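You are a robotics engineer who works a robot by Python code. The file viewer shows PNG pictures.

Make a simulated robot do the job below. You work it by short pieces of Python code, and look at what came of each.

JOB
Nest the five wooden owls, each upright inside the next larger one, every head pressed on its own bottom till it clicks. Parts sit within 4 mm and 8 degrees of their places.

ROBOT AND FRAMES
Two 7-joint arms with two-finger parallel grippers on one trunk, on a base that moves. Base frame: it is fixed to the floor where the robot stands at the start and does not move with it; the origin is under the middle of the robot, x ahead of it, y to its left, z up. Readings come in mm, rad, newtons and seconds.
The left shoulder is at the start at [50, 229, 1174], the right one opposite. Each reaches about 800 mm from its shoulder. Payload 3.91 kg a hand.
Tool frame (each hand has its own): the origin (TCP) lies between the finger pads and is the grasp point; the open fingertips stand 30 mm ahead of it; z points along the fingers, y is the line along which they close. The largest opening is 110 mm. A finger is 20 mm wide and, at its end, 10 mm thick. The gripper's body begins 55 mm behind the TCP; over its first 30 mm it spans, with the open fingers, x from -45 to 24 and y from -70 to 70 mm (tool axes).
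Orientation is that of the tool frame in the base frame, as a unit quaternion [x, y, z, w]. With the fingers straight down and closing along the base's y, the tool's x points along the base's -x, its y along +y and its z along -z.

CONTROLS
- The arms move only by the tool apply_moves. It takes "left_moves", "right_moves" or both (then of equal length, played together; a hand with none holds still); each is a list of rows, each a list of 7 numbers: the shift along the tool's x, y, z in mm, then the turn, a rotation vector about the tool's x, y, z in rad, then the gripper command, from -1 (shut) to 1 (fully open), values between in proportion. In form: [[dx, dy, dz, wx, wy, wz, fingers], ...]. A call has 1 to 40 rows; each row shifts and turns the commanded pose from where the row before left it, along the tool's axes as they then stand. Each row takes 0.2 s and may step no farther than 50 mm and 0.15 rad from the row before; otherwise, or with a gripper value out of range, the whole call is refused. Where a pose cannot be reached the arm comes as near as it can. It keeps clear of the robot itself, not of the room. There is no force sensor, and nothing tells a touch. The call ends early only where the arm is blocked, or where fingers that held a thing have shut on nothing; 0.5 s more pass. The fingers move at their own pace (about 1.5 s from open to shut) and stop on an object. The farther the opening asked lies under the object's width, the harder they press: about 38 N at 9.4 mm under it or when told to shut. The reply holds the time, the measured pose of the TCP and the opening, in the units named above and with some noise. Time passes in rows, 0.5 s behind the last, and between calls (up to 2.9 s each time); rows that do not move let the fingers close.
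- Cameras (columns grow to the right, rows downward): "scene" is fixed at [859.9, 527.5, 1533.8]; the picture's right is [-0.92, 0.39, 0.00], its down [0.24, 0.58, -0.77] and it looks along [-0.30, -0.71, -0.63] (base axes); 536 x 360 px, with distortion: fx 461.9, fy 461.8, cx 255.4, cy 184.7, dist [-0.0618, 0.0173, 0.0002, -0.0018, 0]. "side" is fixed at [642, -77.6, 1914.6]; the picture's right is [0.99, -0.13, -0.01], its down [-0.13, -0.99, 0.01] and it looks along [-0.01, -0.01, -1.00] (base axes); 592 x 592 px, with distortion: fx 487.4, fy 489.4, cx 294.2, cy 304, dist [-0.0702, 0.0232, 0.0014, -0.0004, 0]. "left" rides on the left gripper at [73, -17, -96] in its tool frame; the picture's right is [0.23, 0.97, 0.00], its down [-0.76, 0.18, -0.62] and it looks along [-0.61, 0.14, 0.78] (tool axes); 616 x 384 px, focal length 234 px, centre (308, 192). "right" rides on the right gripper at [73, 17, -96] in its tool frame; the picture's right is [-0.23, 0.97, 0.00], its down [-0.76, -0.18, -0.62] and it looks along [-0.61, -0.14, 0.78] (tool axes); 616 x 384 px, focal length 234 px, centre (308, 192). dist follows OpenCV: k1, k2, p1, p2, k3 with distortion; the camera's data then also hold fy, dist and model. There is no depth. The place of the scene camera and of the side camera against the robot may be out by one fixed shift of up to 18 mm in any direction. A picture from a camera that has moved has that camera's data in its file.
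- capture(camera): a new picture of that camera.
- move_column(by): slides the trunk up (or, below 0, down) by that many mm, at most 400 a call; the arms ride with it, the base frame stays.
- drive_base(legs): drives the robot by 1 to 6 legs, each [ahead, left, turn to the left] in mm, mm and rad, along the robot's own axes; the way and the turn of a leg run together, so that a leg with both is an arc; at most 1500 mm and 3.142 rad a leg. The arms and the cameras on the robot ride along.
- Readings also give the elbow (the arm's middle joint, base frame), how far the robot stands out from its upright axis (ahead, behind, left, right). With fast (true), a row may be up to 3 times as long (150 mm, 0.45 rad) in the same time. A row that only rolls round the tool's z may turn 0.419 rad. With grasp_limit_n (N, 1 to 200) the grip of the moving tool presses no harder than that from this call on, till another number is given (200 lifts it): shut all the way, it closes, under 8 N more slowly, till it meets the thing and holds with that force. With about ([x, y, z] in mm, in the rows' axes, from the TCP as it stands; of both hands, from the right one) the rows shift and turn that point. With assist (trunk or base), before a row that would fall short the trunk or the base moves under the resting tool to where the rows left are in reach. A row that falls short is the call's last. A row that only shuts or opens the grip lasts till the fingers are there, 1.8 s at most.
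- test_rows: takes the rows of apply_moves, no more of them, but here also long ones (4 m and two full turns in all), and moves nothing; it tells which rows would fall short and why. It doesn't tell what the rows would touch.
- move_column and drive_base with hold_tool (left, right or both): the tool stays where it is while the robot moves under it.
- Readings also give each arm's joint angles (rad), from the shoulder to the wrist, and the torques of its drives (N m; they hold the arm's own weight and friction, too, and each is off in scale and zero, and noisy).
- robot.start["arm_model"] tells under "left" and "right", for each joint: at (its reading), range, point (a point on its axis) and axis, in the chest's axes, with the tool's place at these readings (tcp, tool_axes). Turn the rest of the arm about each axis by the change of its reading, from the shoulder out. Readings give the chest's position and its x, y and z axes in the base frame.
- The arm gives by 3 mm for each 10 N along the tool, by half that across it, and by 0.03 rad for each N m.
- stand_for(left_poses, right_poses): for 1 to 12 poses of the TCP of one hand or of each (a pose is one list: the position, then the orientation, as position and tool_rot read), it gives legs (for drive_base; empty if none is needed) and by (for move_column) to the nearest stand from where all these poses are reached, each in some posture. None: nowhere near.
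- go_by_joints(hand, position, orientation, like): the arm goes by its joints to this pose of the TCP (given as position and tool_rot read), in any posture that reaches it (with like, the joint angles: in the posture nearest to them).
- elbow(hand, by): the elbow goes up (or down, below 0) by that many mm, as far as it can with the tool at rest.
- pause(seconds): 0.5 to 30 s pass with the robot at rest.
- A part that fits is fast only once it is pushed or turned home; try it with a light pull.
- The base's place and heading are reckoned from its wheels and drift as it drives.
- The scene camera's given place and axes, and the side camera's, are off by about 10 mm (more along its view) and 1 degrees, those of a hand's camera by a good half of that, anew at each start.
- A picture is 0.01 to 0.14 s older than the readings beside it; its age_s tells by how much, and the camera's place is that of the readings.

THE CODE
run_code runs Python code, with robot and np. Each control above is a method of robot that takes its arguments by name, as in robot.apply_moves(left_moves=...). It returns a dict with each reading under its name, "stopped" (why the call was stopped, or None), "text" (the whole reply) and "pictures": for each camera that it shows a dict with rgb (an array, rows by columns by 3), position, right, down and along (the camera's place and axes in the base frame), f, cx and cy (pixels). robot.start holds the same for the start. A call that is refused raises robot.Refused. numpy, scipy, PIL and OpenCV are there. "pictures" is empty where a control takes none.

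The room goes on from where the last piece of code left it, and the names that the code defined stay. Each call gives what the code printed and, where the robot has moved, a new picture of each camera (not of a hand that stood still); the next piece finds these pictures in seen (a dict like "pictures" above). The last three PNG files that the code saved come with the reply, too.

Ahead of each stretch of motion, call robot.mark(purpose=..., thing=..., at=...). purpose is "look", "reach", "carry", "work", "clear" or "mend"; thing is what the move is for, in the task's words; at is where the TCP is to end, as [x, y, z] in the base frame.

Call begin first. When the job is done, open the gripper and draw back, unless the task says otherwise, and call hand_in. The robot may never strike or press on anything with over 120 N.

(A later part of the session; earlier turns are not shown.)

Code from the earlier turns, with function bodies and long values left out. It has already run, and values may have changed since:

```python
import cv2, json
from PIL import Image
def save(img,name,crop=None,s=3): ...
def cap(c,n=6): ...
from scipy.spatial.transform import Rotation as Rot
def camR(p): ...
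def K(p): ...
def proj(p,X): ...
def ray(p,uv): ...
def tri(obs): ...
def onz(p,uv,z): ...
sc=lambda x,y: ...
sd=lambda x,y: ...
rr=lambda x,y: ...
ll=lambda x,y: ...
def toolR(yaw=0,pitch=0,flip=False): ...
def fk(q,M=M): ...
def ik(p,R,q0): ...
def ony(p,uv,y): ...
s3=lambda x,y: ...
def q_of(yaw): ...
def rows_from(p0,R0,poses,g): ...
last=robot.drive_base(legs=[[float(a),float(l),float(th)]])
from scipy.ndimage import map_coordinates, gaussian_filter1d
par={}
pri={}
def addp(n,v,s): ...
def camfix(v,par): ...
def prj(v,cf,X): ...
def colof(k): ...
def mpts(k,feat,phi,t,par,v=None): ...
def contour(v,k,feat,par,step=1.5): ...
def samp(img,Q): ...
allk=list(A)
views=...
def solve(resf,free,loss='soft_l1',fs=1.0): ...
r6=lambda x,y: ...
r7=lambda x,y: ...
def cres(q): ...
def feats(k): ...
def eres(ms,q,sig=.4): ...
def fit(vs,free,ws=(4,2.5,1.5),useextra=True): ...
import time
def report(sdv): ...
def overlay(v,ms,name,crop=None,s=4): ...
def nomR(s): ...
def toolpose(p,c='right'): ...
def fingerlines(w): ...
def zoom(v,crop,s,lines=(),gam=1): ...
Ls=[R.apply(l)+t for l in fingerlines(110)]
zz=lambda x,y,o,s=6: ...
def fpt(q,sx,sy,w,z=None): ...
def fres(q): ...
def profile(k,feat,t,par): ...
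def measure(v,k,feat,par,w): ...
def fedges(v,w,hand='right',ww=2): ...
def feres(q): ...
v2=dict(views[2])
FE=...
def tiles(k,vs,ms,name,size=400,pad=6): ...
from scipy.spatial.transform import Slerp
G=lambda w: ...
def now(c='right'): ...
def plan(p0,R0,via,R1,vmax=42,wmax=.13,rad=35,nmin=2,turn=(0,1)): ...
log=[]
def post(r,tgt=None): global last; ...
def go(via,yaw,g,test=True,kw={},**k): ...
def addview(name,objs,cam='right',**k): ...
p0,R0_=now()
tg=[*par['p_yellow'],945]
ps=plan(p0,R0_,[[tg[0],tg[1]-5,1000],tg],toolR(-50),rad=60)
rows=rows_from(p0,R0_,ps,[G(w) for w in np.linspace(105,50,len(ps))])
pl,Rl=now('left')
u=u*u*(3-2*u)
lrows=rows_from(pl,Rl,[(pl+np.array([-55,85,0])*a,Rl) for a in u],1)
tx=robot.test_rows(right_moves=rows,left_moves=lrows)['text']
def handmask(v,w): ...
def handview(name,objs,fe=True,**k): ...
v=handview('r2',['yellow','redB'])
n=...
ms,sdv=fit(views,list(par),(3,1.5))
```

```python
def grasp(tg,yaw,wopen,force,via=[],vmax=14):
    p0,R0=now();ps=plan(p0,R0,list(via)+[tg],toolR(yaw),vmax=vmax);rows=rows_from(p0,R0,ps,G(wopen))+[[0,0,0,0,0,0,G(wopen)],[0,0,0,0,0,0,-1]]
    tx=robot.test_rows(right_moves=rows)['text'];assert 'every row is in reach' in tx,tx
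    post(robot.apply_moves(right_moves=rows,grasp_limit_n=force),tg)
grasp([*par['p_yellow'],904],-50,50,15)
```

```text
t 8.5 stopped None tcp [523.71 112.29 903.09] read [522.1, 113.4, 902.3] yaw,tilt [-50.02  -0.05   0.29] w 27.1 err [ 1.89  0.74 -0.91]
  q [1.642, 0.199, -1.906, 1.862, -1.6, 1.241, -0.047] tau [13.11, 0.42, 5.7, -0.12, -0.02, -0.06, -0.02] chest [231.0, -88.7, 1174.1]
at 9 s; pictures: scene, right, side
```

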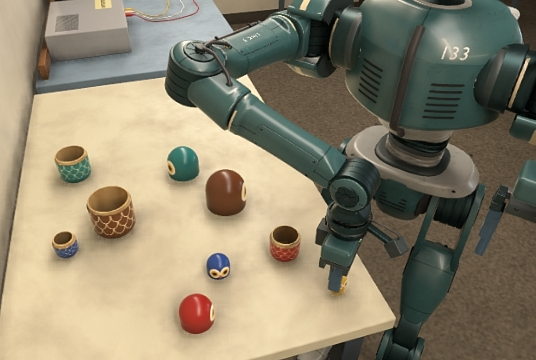

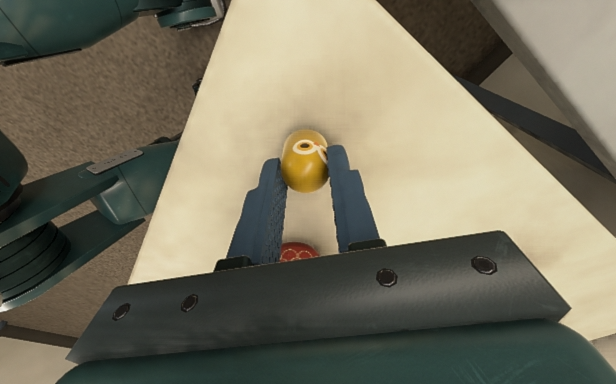

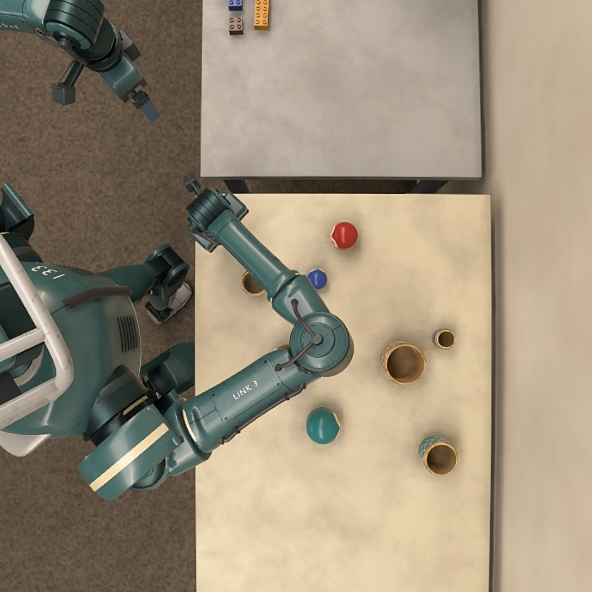

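```python
def heldpose(v,nm):
    T=v['T'];F=Rot.from_quat([0,1,0,0])
    def f(L,q):
        h=q[nm]  # x,y of the axis at the fingertips, z of the base (tool frame), tilt about tool x,y
        X=F.apply(L)+[0,0,h[2]-25];X=Rot.from_rotvec([h[3],h[4],0]).apply(X)+[h[0],h[1],25]
        return T[1].apply(X)+T[0]
    return f
vg=handview('g_y',['yellow'],fe=False);del par['n_g_y']
addp('h_y',[0,0,vg['T'][0][2]-par['zt'][0],0,0],[3,3,.7,.01,.01]);vg['pose']={'yellow':heldpose(vg,'h_y')};vg['face']={'yellow':160}
m_,s_=fit([vg],['h_y'],(4,2),False);print(par['h_y'],s_)
print('expected',vg['T'][1].inv().apply(np.r_[par['p_yellow'],par['zt']]-vg['T'][0]))
p0,_=now();b=par['p_blueB']
robot.mark(purpose='carry',thing='smallest (yellow) owl into the blue bottom',at=[float(b[0]),float(b[1]),921])
go([[p0[0],p0[1],980],[b[0],b[1],985],[b[0],b[1],953]],-75,-1,vmax=45)
```

```text
[ 0.098 -0.263 54.144  0.016 -0.011] {'h_y': array([0.339, 0.138, 0.441, 0.006, 0.008])}
expected [ 0.466 -2.131 53.453]
t 12.8 stopped None tcp [ 947.37 -175.23  953.62] read [946.8, -176.0, 952.6] yaw,tilt [-75.46   0.15  -0.17] w 27.1 err [-0.97  0.35  0.62]
  q [1.662, 0.881, -1.874, 0.97, -1.391, 1.415, -1.196] tau [14.41, -0.94, 5.08, -1.45, 0.12, -0.03, -0.08] chest [231.1, -88.7, 1174.1]
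at 13 s; pictures: scene, right, side
```

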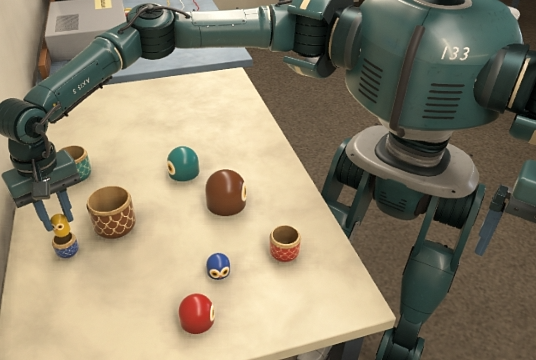

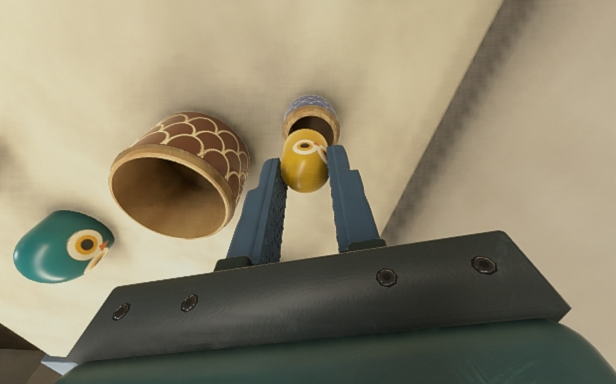

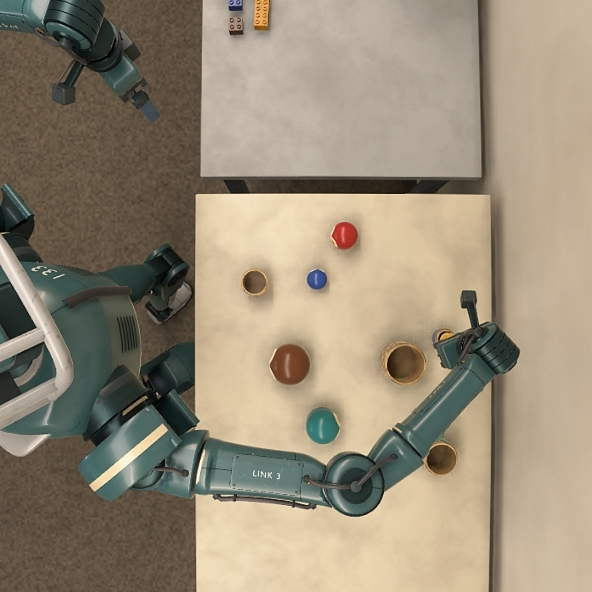

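```python
def maskobj(v,vh,k,d=5):
    m=np.zeros(v['p']['rgb'].shape[:2],np.uint8);cv2.fillPoly(m,[contour(vh,k,'sil',par)[2].round().astype(np.int32)],1)
    v['mask']=v.get('mask',False)|(cv2.dilate(m,np.ones((d,d),np.uint8))>0)
v=handview('r3',['blueB','brownB','tealH'],fe=False)
vh=dict(v,objs=['yellow'],face={'yellow':135});vh['pose']={'yellow':heldpose(v,'h_y')};vh['name']='r3h';maskobj(v,vh,'yellow')
views.append(v)
overlay(v,[],'a.png',(90,80,360,250),5)
ms,sdv=fit(views,[n for n in par if n[0]!='h'],(4,2,1.5));report(sdv)
overlay(v,ms,'a.png',(90,80,360,250),5)
m_,s_=fit([vh],['h_y'],(3,2),False);print(par['h_y'])
for vv in views: r=eres([m for m in ms if m['v'] is vv],par,1);print(vv['name'],len(r),np.median(np.abs(r)).round(2),r.std().round(2))
vs=addview('s3',['yellow','blueB'],'scene',pose=vh['pose'])
overlay(vs,[],'b.png',(20,185,110,270),10)
save(v['p']['rgb'],'c.png',(90,80,360,250),5)
print('blueB in tool',v['T'][1].inv().apply(np.r_[par['p_blueB'],par['zt']+40]-v['T'][0]))
```

```text
zt [849.] +- [0.8]
c_scene [-4.321 12.522 15.976  0.005 -0.015 -0.013] +- [1.022 1.014 0.785 0.001 0.001 0.001]
c_side [  0.251 -12.158  10.268  -0.012  -0.01    0.004] +- [2.94  2.33  1.06  0.002 0.003 0.001]
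c_left [-1.873 -0.243 12.519 -0.012  0.006  0.   ] +- [0.135 0.538 0.669 0.001 0.001 0.001]
c_right [ 1.344 -3.696  1.342 -0.002  0.002 -0.005] +- [0.094 0.445 0.587 0.001 0.001 0.001]
b_scene [-0.1] +- [0.]
b_side [-0.3] +- [0.]
b_left [-0.1] +- [0.1]
b_right [-0.2] +- [0.]
odo [-1.364 -2.804  0.004] +- [0.341 0.634 0.001]
p_yellow [521.8 112.1] +- [0.2 0.2]
p_blueH [698.5 -14.6] +- [0.2 0.2]
p_redH [768.3  70.1] +- [0.3 0.2]
p_brownH [ 617.9 -184.2] +- [0.3 0.3]
p_tealH [ 669.3 -324. ] +- [0.3 0.3]
p_redB [567.5  -4.8] +- [0.2 0.2]
p_blueB [ 950.2 -175. ] +- [0.3 0.4]
p_brownB [ 851.3 -210.8] +- [0.3 0.3]
p_tealB [ 902.7 -416. ] +- [0.4 0.5]
R_blue [21.6] +- [0.1]
H_blue [15.2 21.7] +- [0.7 0.9]
B_blue [35.2 38.1 17. ] +- [10.   0.4  0.1]
R_red [28.5] +- [0.1]
H_red [22.1 28.6] +- [0.8 1. ]
B_red [46.4 48.4 23.8] +- [10.   0.2  0.1]
R_teal [35.3] +- [0.1]
H_teal [30.7 34.8] +- [0.5 0.5]
B_teal [57.6 61.9 31. ] +- [10.   0.3  0.1]
R_brown [42.1] +- [0.1]
H_brown [38.1 41.4] +- [0.9 1.1]
B_brown [68.8 72.8 37.9] +- [10.   0.2  0.1]
R_yellow [13.9] +- [0.1]
H_yellow [29.9 12.9] +- [0.5 0.6]
ch [4.715] +- [0.181]
fing [ 9.6 29.9  0.4] +- [0.1 0.7 0.1]
n_r2 [ 0.574  0.777 -0.085 -0.001 -0.001 -0.001] +- [0.212 0.241 0.257 0.001 0.001 0.001]
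n_r1 [ 0.051 -0.513 -0.442 -0.001  0.001  0.001] +- [0.2   0.202 0.208 0.001 0.    0.001]
n_l1 [-0.213  0.378 -0.12   0.    -0.001  0.   ] +- [0.229 0.208 0.258 0.001 0.001 0.001]
n_r3 [-0.476 -0.314  0.46  -0.    -0.001  0.001] +- [0.267 0.263 0.235 0.001 0.001 0.001]
[ 1.27   0.048 52.754  0.005  0.002]
scene0 491 0.1 0.26
side0 386 0.12 0.28
r0 182 0.08 0.14
l0 155 0.12 0.23
r1 452 0.08 0.23
l1 184 0.11 0.18
r2 126 0.21 0.53
r3 309 0.12 0.17
blueB in tool [-0.35   3.033 64.608]
at 13 s; pictures: a.png, b.png, c.png
```

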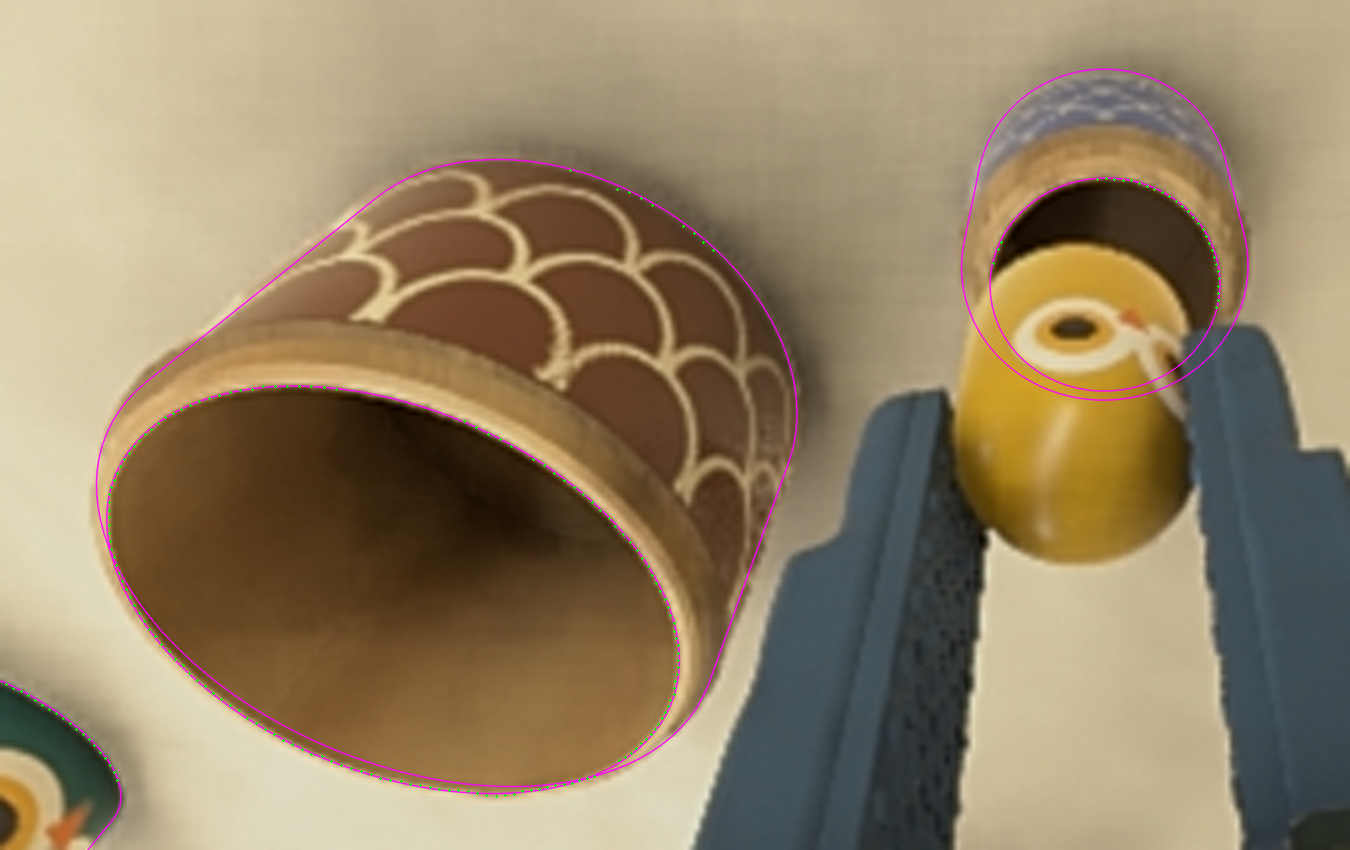

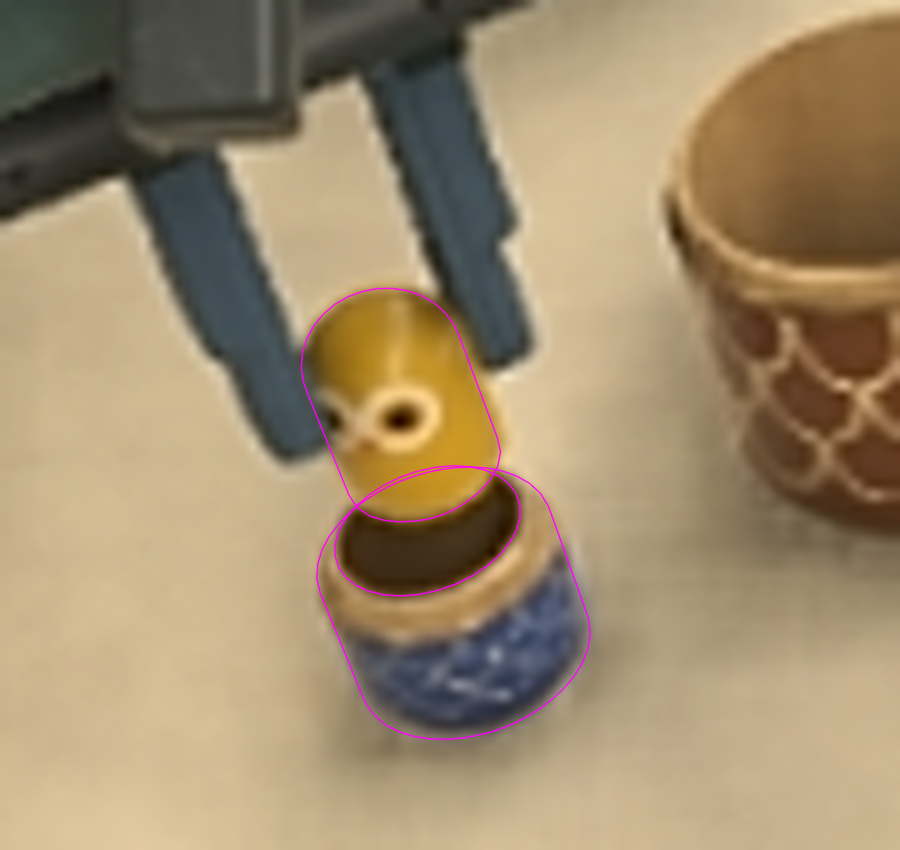

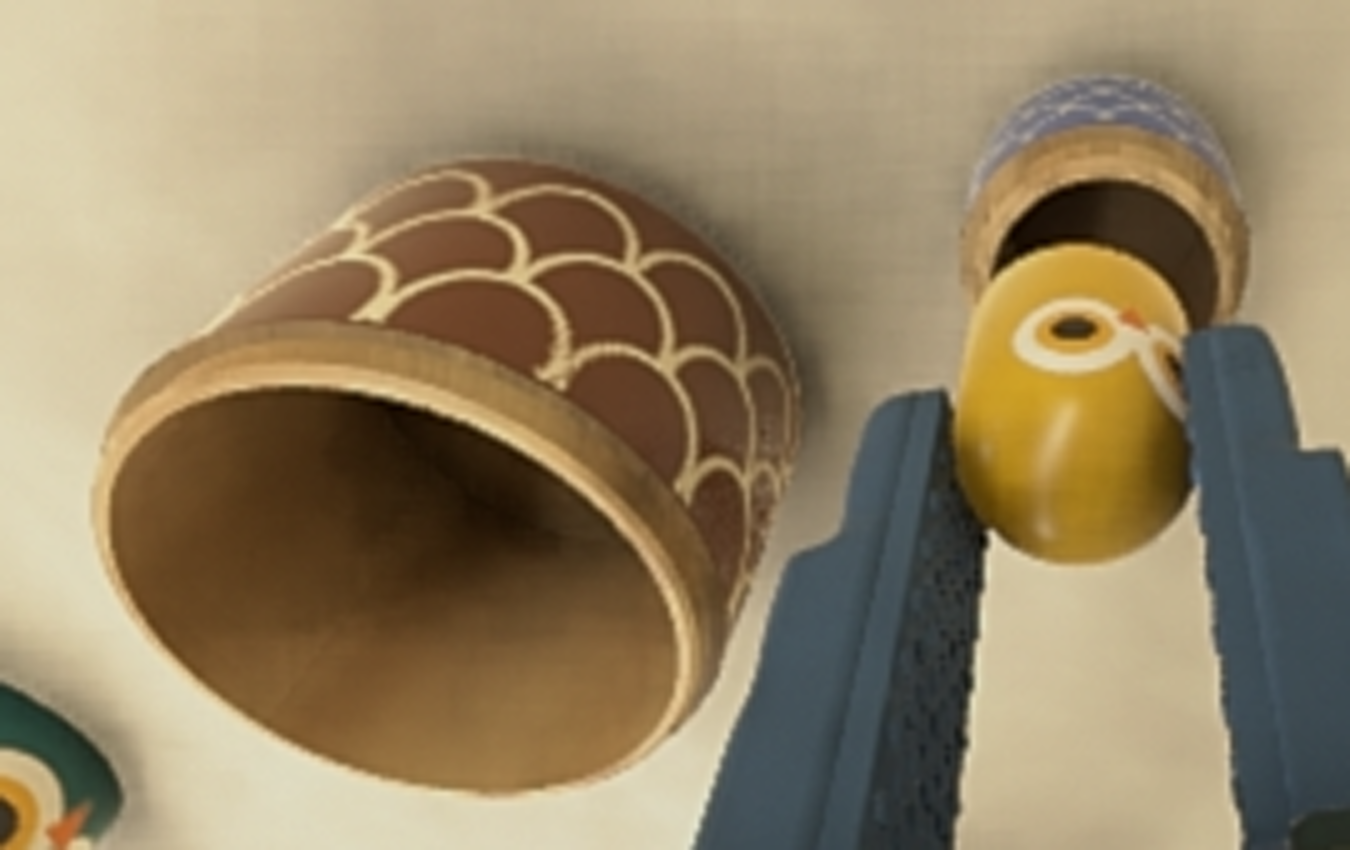

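```python
b=np.array([950.4,-175.5])
go([[*b,947],[*b,920]],-75.46,-1,vmax=8,rad=4)
v=handview('r4',['blueB','brownB','tealH'],fe=False)
vh=dict(v,objs=['yellow'],face={'yellow':135});vh['pose']={'yellow':heldpose(v,'h_y')};vh['name']='r4h';maskobj(v,vh,'yellow')
overlay(v,[],'a.png',(240,90,380,230),7)
vs=addview('s4',['yellow','blueB'],'scene',pose=vh['pose'])
overlay(vs,[],'b.png',(20,185,110,270),10)
```

```text
t 14.2 stopped None tcp [ 949.29 -177.69  919.4 ] read [949.6, -177.3, 921.0] yaw,tilt [-75.39  -0.1    0.38] w 27.1 err [-1.11 -2.19 -0.6 ]
  q [1.588, 0.867, -1.868, 0.935, -1.386, 1.347, -1.216] tau [14.92, 0.23, 4.74, -0.9, -0.01, -0.15, -0.01] chest [231.0, -88.8, 1174.1]
at 14 s; pictures: scene, right, side, a.png, b.png
```

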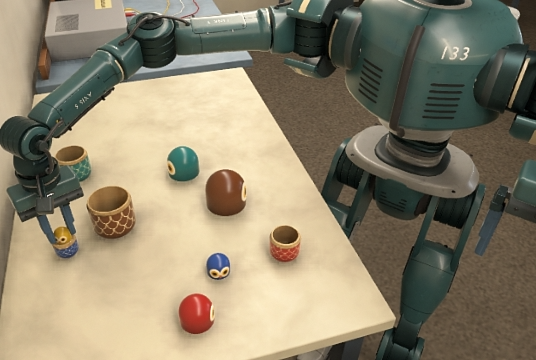

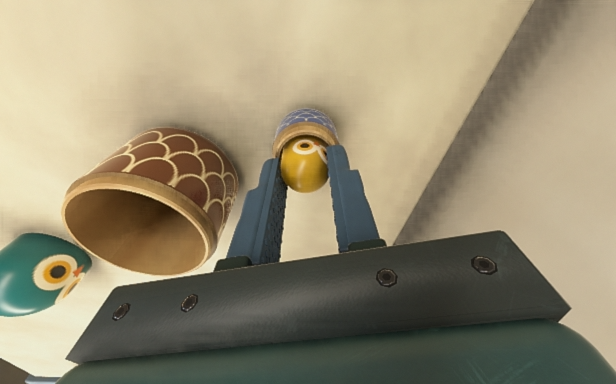

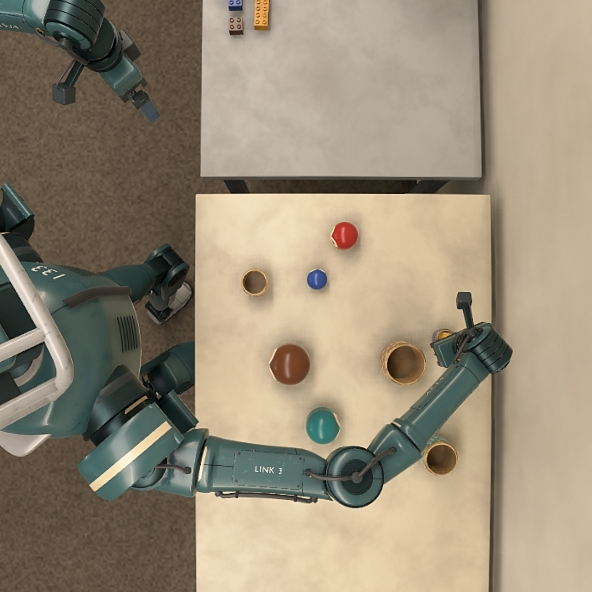

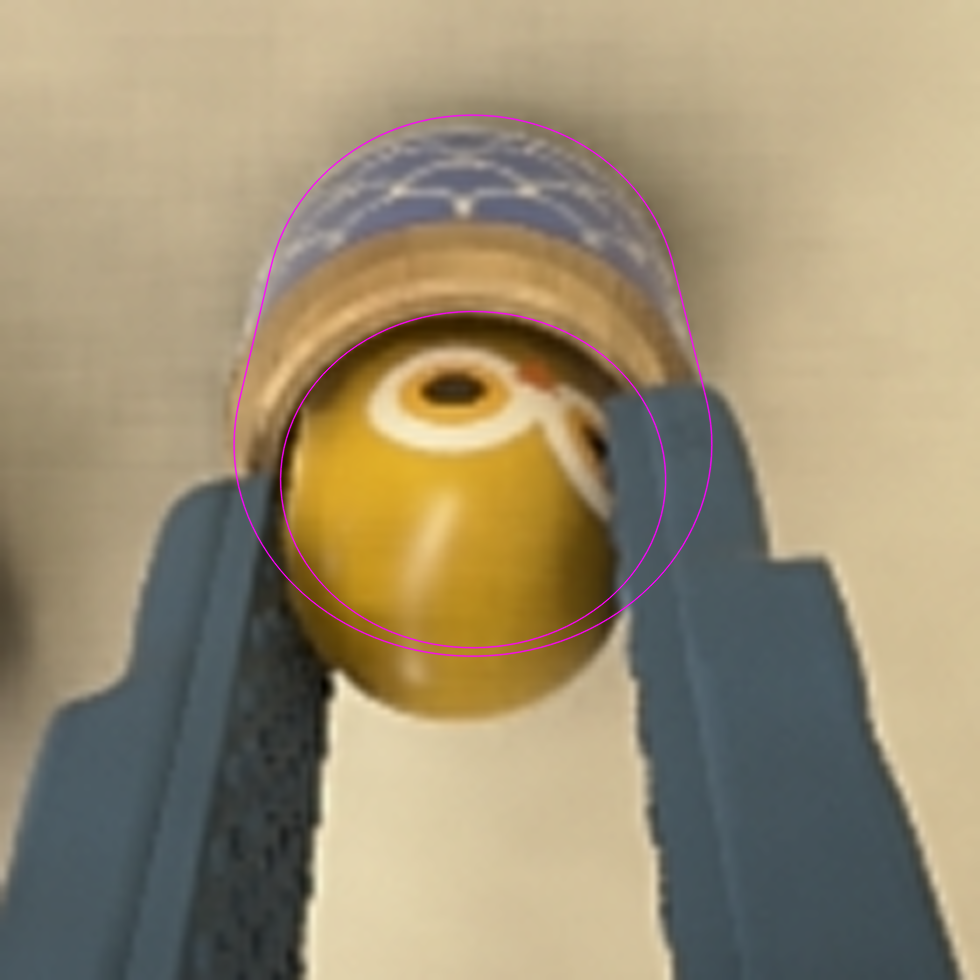

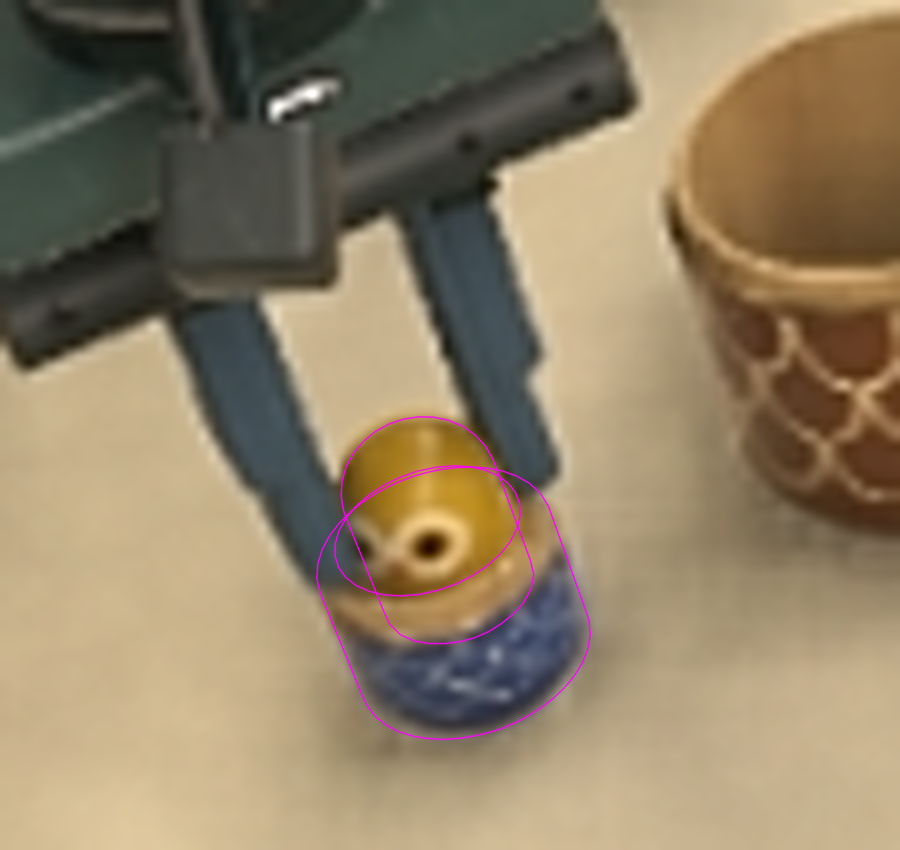

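```python
views.append(v)
def release(w,up,thing,wend=None,nwait=1):
    p0,R0=now();tg=p0+[0,0,up]
    robot.mark(purpose='clear',thing=thing,at=[float(x) for x in tg])
    ps=plan(p0,R0,[tg],R0,vmax=25)
    rows=[[0,0,0,0,0,0,G(w)]]*(1+nwait)+rows_from(p0,R0,ps,G(w))
    post(robot.apply_moves(right_moves=rows),tg)
release(38,38,'smallest (yellow) owl')
v5=handview('r5',['blueB','brownB','tealH']);save(v5['p']['rgb'],'a.png',(240,70,380,210),7)
h=par['p_blueH'];p0,_=now()
robot.mark(purpose='reach',thing='blue head',at=[float(h[0]),float(h[1]),889])
go([[p0[0]-25,p0[1]+30,980],[h[0],h[1],975],[h[0],h[1],930]],-85,G(64),vmax=45,rad=45)
```

```text
t 15.7 stopped None tcp [ 949.32 -175.9   958.78] read [950.0, -176.1, 958.3] yaw,tilt [-75.38  -0.05   0.32] w 38.4 err [0.03 1.8  1.38]
  q [1.684, 0.874, -1.902, 0.955, -1.363, 1.41, -1.211] tau [15.18, -0.76, 4.87, -1.52, 0.06, 0.04, -0.07] chest [230.1, -88.6, 1173.6]
t 18.2 stopped None tcp [697.14 -14.71 927.77] read [697.7, -14.7, 926.6] yaw,tilt [-84.98  -0.14   0.  ] w 64.2 err [-1.37 -0.15 -2.23]
  q [1.73, 0.773, -1.955, 1.885, -1.546, 1.279, -0.009] tau [12.49, -0.61, 5.78, -0.67, -0.03, -0.12, -0.08] chest [230.1, -89.2, 1174.3]
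at 18 s; pictures: scene, right, side, a.png
```

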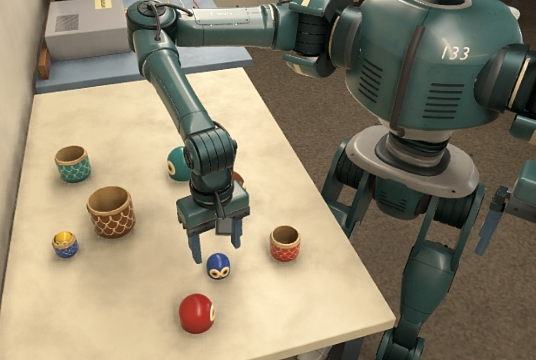

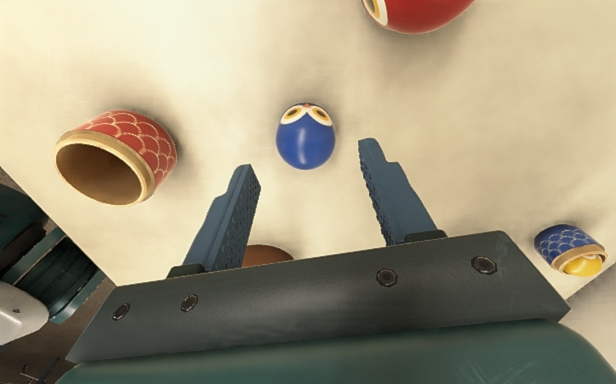

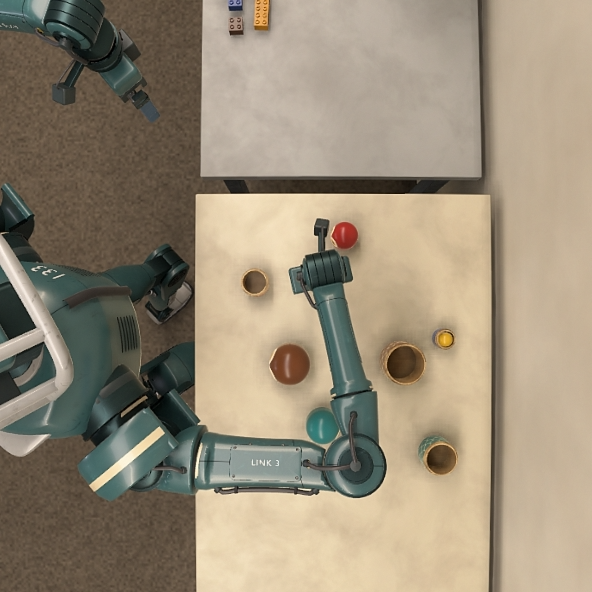

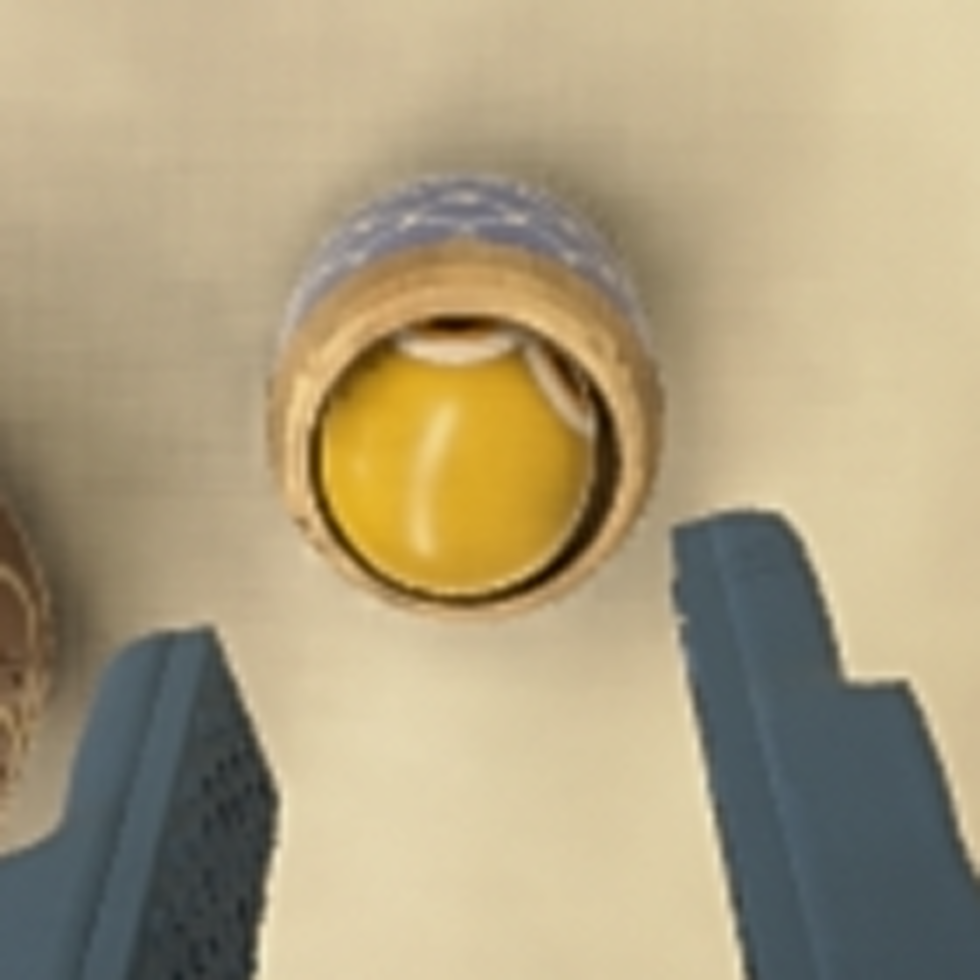

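```python
v6=handview('r6',['blueH','redB','redH'])
save(v6['p']['rgb'],'a.png',(45,100,190,215),9)
save(v6['p']['rgb'],'b.png',(525,215,616,290),12)
save(views[-1]['p']['rgb'],'c.png',(50,115,250,285),7)
Rc=Rot.from_euler('z',np.arctan2(.5341,.8455))
for t,R,r in log:
    tf,Rf,_=fk(np.array(r['right_joint angles']));tf=Rc.apply(tf)+[230.7,-88.7,1174.1]
    print('read-cam',(np.array(r['right_position'])-t).round(1),'fk-cam',(tf-t).round(1),'rot read-cam',(Rot.from_quat(r['right_tool_rot'])*R.inv()).as_rotvec()*1e3,'fk',(Rc*Rot.from_matrix(Rf)*R.inv()).as_rotvec()*1e3,r['left_position'],r['chest axes'][0])
```

```text
read-cam [-0.3  0.2 -0. ] fk-cam [ 0.   0.2 -0.1] rot read-cam [-4.029 -1.227 -2.469] fk [-0.904 -1.058 -2.299] [417.0, 334.3, 1121.8] [0.8453, 0.5344, 0.0]
read-cam [-1.6  1.1 -0.8] fk-cam [-0.8 -0.7 -0.6] rot read-cam [ 3.063 -0.767 -0.521] fk [-0.648 -1.101 -1.442] [417.0, 334.3, 1121.8] [0.8453, 0.5344, 0.0]
read-cam [-0.6 -0.8 -1. ] fk-cam [-0.4 -0.9  0.3] rot read-cam [-0.203 -0.144  0.115] fk [ 0.524 -1.871  0.902] [417.0, 334.2, 1121.9] [0.8453, 0.5344, 0.0]
read-cam [0.3 0.4 1.6] fk-cam [-0.4  0.6  0.4] rot read-cam [-2.312  0.951 -1.179] fk [-1.751  1.415 -1.049] [417.0, 334.2, 1121.9] [0.8453, 0.5344, 0.0001]
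read-cam [ 0.7 -0.2 -0.5] fk-cam [0.3 0.3 0.5] rot read-cam [-1.232  0.1   -1.348] fk [ 1.712 -0.234  0.649] [417.0, 334.3, 1121.9] [0.8453, 0.5344, 0.0]
read-cam [ 0.6  0.  -1.2] fk-cam [ 1.4 -0.6 -0.2] rot read-cam [-2.874  2.329  1.504] fk [-1.743  0.673  0.531] [417.0, 334.3, 1121.7] [0.8453, 0.5344, 0.0]
at 18 s; pictures: a.png, b.png, c.png
```

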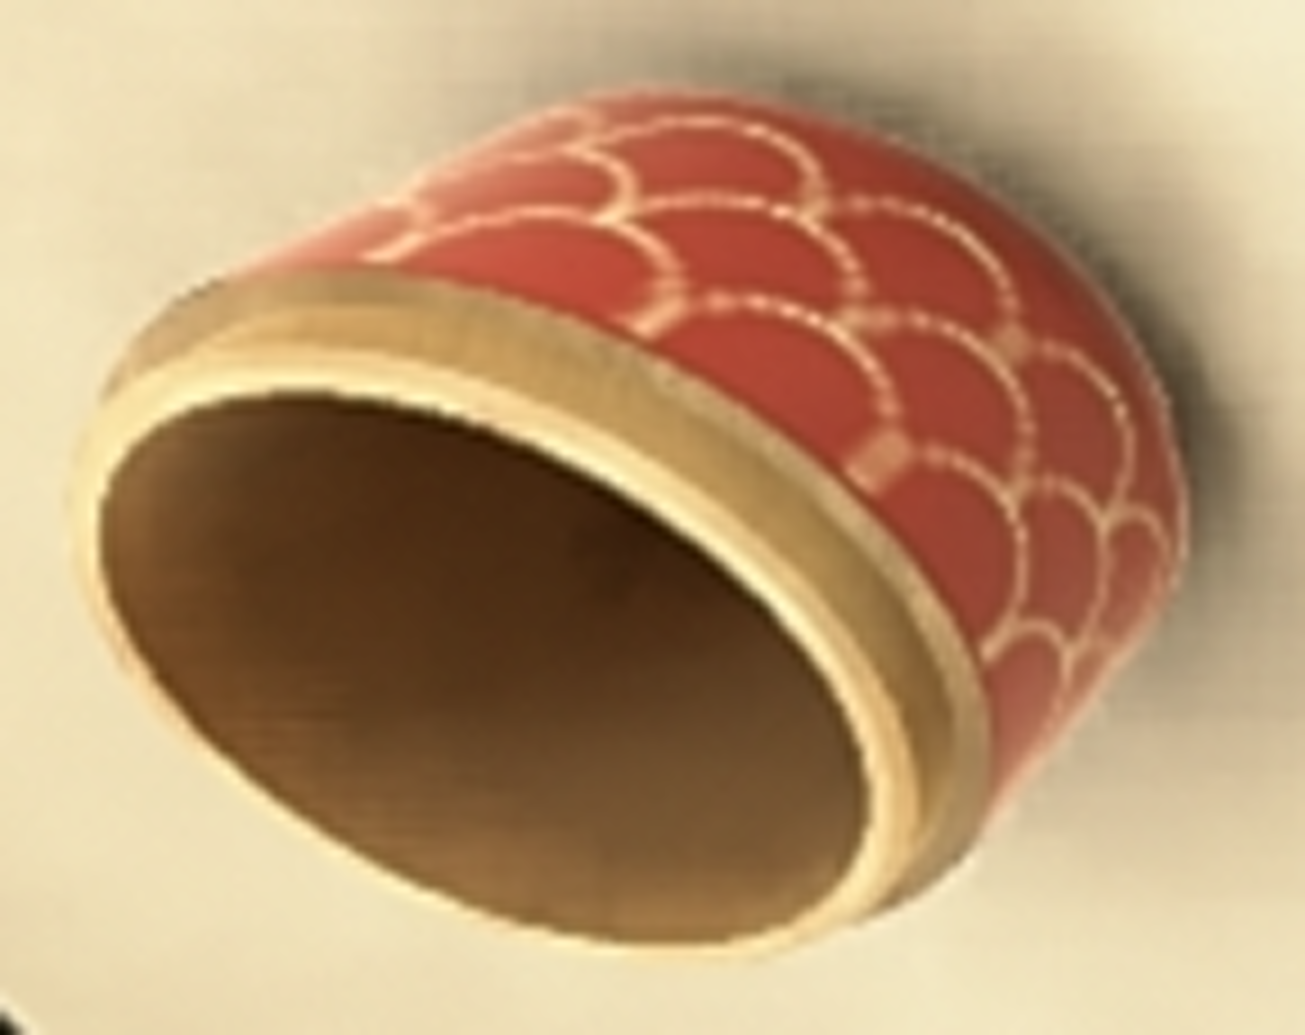

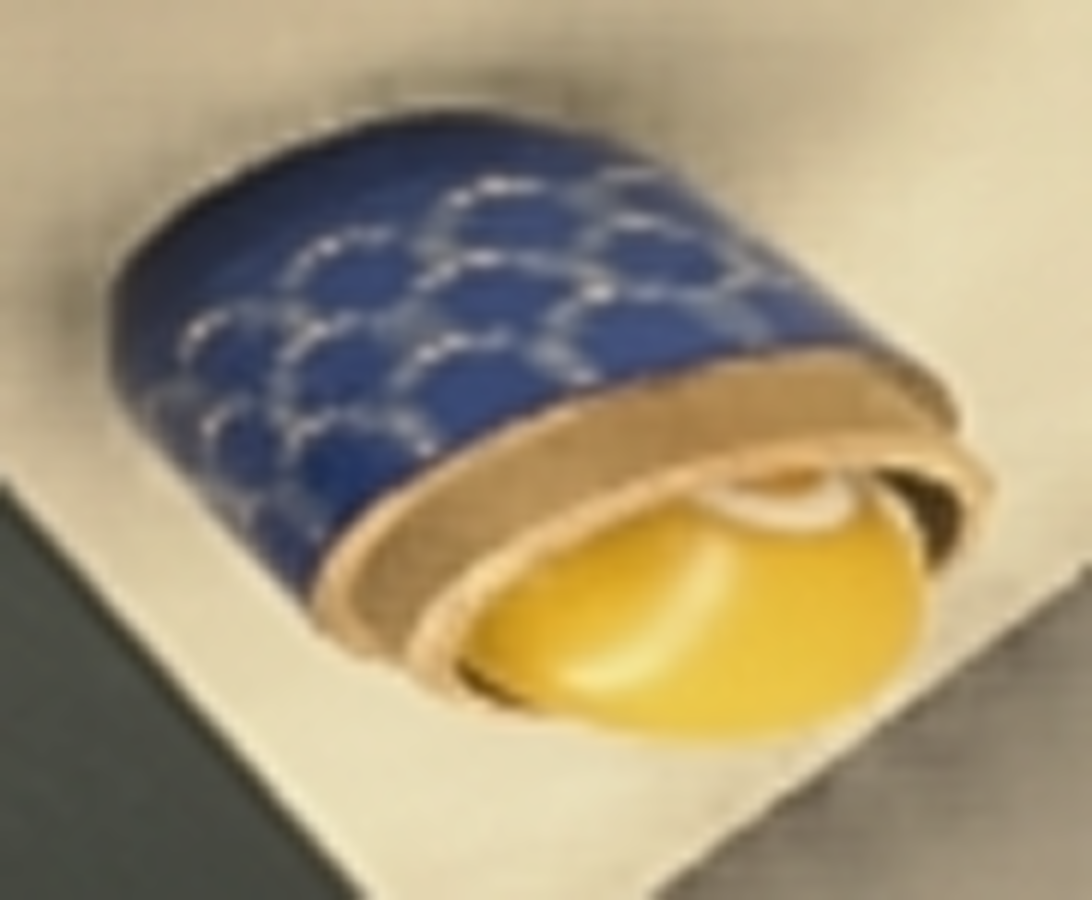

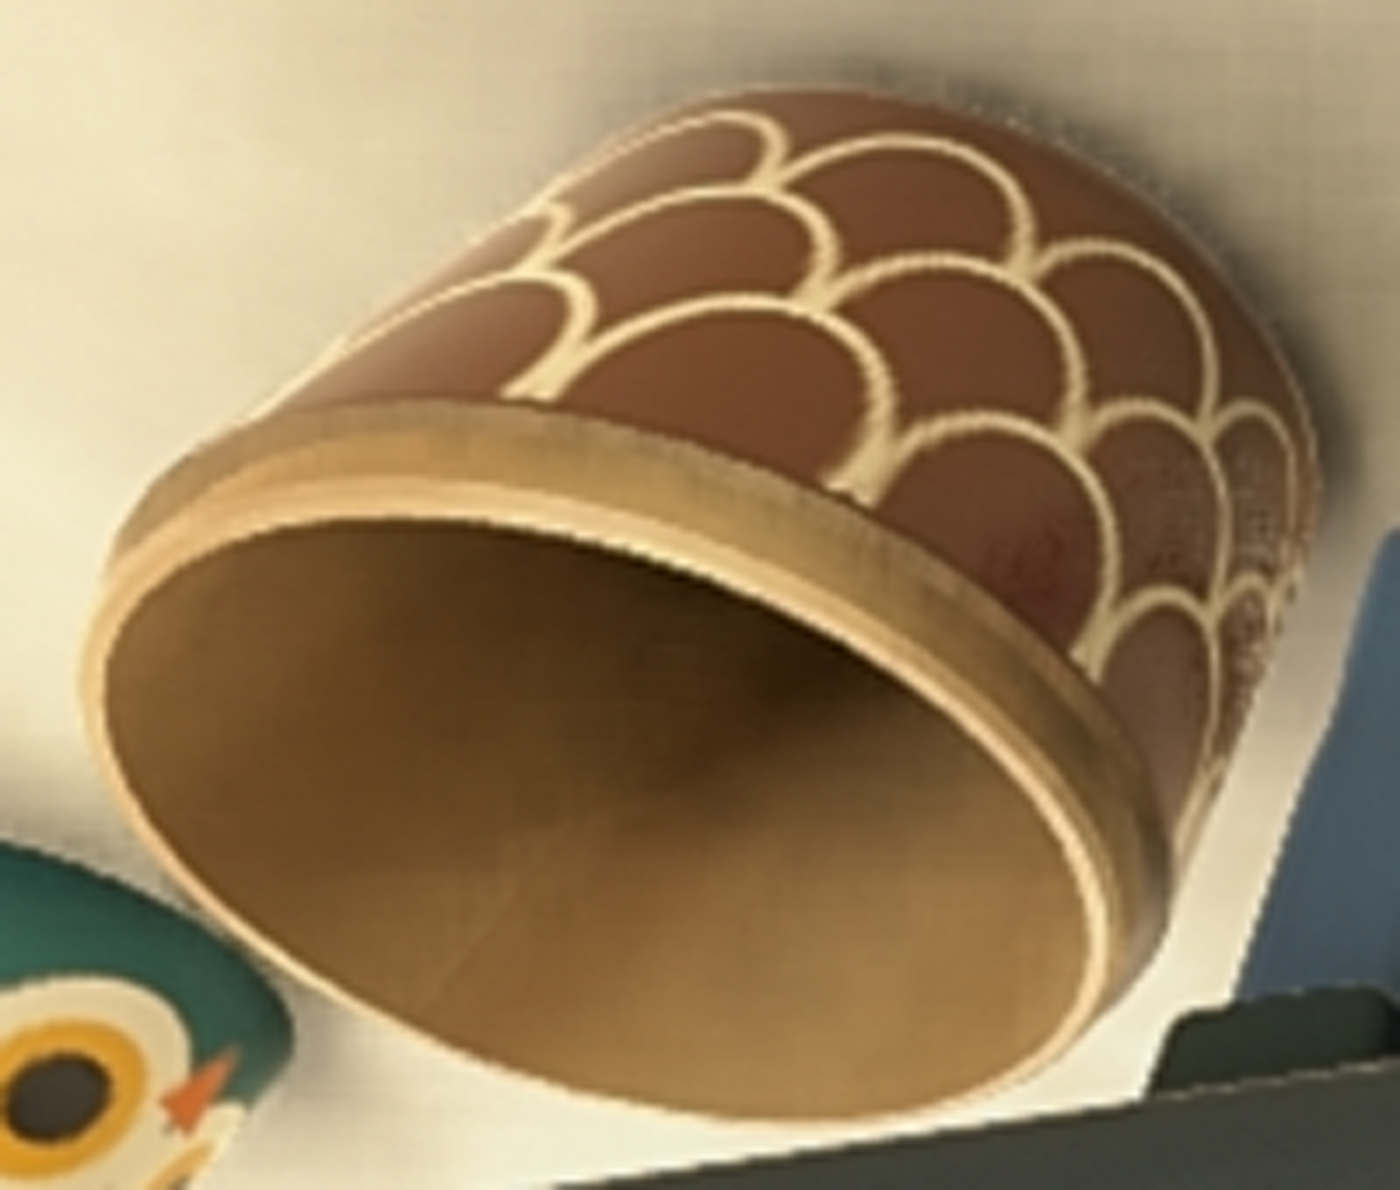

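```python
_prof2=profile
def profile(k,feat,t,par):
    if feat=='sh':
        c=colof(k);return np.full(len(t),par['R_'+c][0]),np.full(len(t),par['B_'+c][1]-par['lip'][0])
    if feat=='low': return np.full(len(t),par['R_'+colof(k)][0]),np.zeros(len(t))
    if k[-1]=='B' and feat=='sil':
        c=colof(k);R=par['R_'+c][0];ch=par['ch'][0]*R/30;B=par['B_'+c]
        return np.interp(t,[-2,-1,0],[R-ch,R,R]),np.interp(t,[-2,-1,0],[0,par['chz'][0]*R/30,B[1]-par['lip'][0]])
    return _prof2(k,feat,t,par)
addp('lip',[7],2);addp('chz',[5],2)
_cont=contour
def contour(v,k,feat,par,step=1.5):
    if feat not in('sh','low'): return _cont(v,k,feat,par,step)
    cf=camfix(v,par);ph=np.linspace(0,2*np.pi,60,endpoint=False);U=prj(v,cf,mpts(k,feat,ph,ph*0,par,v))
    n=int(np.clip(np.linalg.norm(np.diff(U,axis=0),axis=1).sum()/step,20,200));ph=np.linspace(0,2*np.pi,n,endpoint=False);t=ph*0
    U=prj(v,cf,mpts(k,feat,ph,t,par,v));d=np.roll(U,-1,0)-np.roll(U,1,0);N=np.c_[d[:,1],-d[:,0]];N/=np.linalg.norm(N,axis=1,keepdims=True)
    if (N*(U-U.mean(0))).sum()<0:N=-N
    return ph,t,U,N
_meas2=measure
def measure(v,k,feat,par,w):
    if feat not in('sh','low'): return _meas2(v,k,feat,par,w)
    ph,t,U,N=contour(v,k,feat,par);img=v['p']['f32'];H,W=img.shape[:2]
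    X=mpts(k,feat,ph,t,par,v);rad=X-X.mean(0);rad/=np.linalg.norm(rad,axis=1,keepdims=True);d=camfix(v,par)[0]-X;d/=np.linalg.norm(d,axis=1,keepdims=True)
    s=np.arange(-w-3,w+3.01,.125);C=samp(img,U[:,None]+N[:,None]*s[None,:,None]);Gd=gaussian_filter1d(C,5,axis=1,order=1)*8
    wt=np.array({'blue':[.7,.6,-.1],'red':[0,.9,.3],'teal':[.9,.3,0],'brown':[.4,.8,.3]}[colof(k)])
    g=Gd@wt*(-1 if feat=='sh' else 1);g[:,np.abs(s)>w]=-1e3;i=g.argmax(1);E=U+N*s[i][:,None]
    ok=(g.max(1)>9)&(np.abs(s[i])<w-.2)&((rad*d).sum(1)>.08)&(E[:,0]>3)&(E[:,0]<W-4)&(E[:,1]>3)&(E[:,1]<H-4)
    if 'mask' in v: ok&=~v['mask'][np.clip(E[:,1].round().astype(int),0,H-1),np.clip(E[:,0].round().astype(int),0,W-1)]
    return dict(v=v,k=k,feat=feat,ph=ph[ok],t=t[ok],E=E[ok],N=N[ok]*(-1 if feat=='sh' else 1))
def feats(k): return ['sil','rim','sh'] if k[-1]=='B' else ['sil']
v5['feats']={'blueB':['sh','sil']};v6['objs']=['blueH','redB','redH','blueB'];v6['feats']={'blueB':['sh','sil']}
views+= [v5,v6]
for vv in views[:2]: vv['feats']={k:['sil','rim'] for k in allk if k[-1]=='B'}
for n in par:
    if n[:2]=='n_': pri[n]=(np.zeros(6),np.array([.6,.6,.6,.0012,.0012,.0012]))
def handview(name,objs,fe=True,**k):
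    v=addview(name,objs,**k);v['w']=last['right_width'];v['mask']=handmask(v,v['w']);v['T']=toolpose(v['p']);v['rd']=last
    addp('n_'+name,[0]*6,[.6,.6,.6,.0012,.0012,.0012])
    if fe: FE.extend(fedges(v,v['w'],ww=3))
    return v
def allfree(): 
    names={v['name'] for v in views};return [n for n in par if n[0]!='h' and (n[:2]!='n_' or n[2:] in names)]
t0=time.time();ms,sdv=fit(views,allfree(),(3,1.5));report(sdv);print(time.time()-t0)
for vv in views: r=eres([m for m in ms if m['v'] is vv],par,1);print(vv['name'],len(r),np.median(np.abs(r)).round(2),r.std().round(2))
tiles('blueB',views,ms,'a.png');tiles('blueH',views,ms,'b.png');tiles('redB',views,ms,'c.png')
```

```text
zt [848.8] +- [0.8]
c_scene [-5.183 13.374 16.537  0.005 -0.017 -0.013] +- [1.02  0.983 0.816 0.001 0.001 0.001]
c_side [  3.623 -14.493  10.319  -0.01   -0.006   0.002] +- [2.993 2.332 1.09  0.002 0.003 0.001]
c_left [-1.617 -0.279 12.735 -0.011  0.007 -0.002] +- [0.143 0.555 0.668 0.001 0.001 0.001]
c_right [ 1.675 -3.65   1.655 -0.003  0.004 -0.006] +- [0.089 0.443 0.575 0.001 0.001 0.001]
b_scene [-0.] +- [0.]
b_side [-0.2] +- [0.]
b_left [-0.1] +- [0.]
b_right [-0.2] +- [0.]
odo [-1.7   -2.177  0.004] +- [0.426 0.683 0.001]
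p_yellow [521.9 112.3] +- [0.3 0.3]
p_blueH [698.3 -14.6] +- [0.2 0.2]
p_redH [768.3  69.9] +- [0.3 0.2]
p_brownH [ 617.3 -184.3] +- [0.3 0.3]
p_tealH [ 668.7 -324.1] +- [0.3 0.4]
p_redB [567.4  -4.8] +- [0.2 0.2]
p_blueB [ 949.5 -175.9] +- [0.3 0.3]
p_brownB [ 850.9 -211.1] +- [0.3 0.3]
p_tealB [ 902.  -416.7] +- [0.4 0.5]
R_blue [21.6] +- [0.1]
H_blue [14.3 22.6] +- [0.5 0.7]
B_blue [35.2 37.  16.9] +- [10.   0.2  0.1]
R_red [28.5] +- [0.1]
H_red [21.3 29.2] +- [0.7 1. ]
B_red [46.4 48.2 23.8] +- [10.   0.2  0. ]
R_teal [35.3] +- [0.1]
H_teal [29.9 35.3] +- [0.3 0.4]
B_teal [57.6 61.3 31. ] +- [10.   0.2  0.1]
R_brown [42.4] +- [0.1]
H_brown [36.6 42.6] +- [0.8 1.1]
B_brown [68.8 72.9 37.8] +- [10.   0.2  0.1]
R_yellow [13.8] +- [0.1]
H_yellow [29.4 13. ] +- [0.5 0.6]
ch [3.615] +- [0.165]
fing [ 9.6 29.9  0.3] +- [0.1 0.7 0.1]
n_r2 [ 0.502  1.508  0.125 -0.001 -0.001 -0.001] +- [0.313 0.342 0.365 0.001 0.001 0.001]
n_r1 [ 0.148 -0.493 -0.611 -0.001  0.001  0.001] +- [0.278 0.26  0.27  0.001 0.001 0.001]
n_l1 [-0.174  0.332 -0.301  0.001 -0.002  0.001] +- [0.354 0.306 0.431 0.001 0.001 0.001]
n_r3 [-1.379 -1.042  0.131 -0.001 -0.001  0.001] +- [0.304 0.295 0.269 0.001 0.001 0.001]
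n_r4 [ 0.044  0.274  1.624 -0.     0.001  0.   ] +- [0.306 0.291 0.264 0.001 0.001 0.001]
n_r5 [-0.006 -0.002 -1.142 -0.001  0.    -0.001] +- [0.306 0.297 0.276 0.001 0.001 0.001]
n_r6 [ 1.116 -0.481 -0.049 -0.    -0.002  0.001] +- [0.275 0.246 0.271 0.001 0.001 0.001]
lip [7.4] +- [0.1]
chz [5.727] +- [0.15]
19.425037622451782
scene0 486 0.11 0.21
side0 380 0.12 0.32
r0 178 0.09 0.12
l0 154 0.11 0.22
r1 495 0.12 0.36
l1 179 0.1 0.17
r2 149 0.17 0.45
r3 381 0.1 0.17
r4 312 0.11 0.19
r5 337 0.1 0.18
r6 320 0.1 0.22
at 18 s; pictures: a.png, b.png, c.png
```

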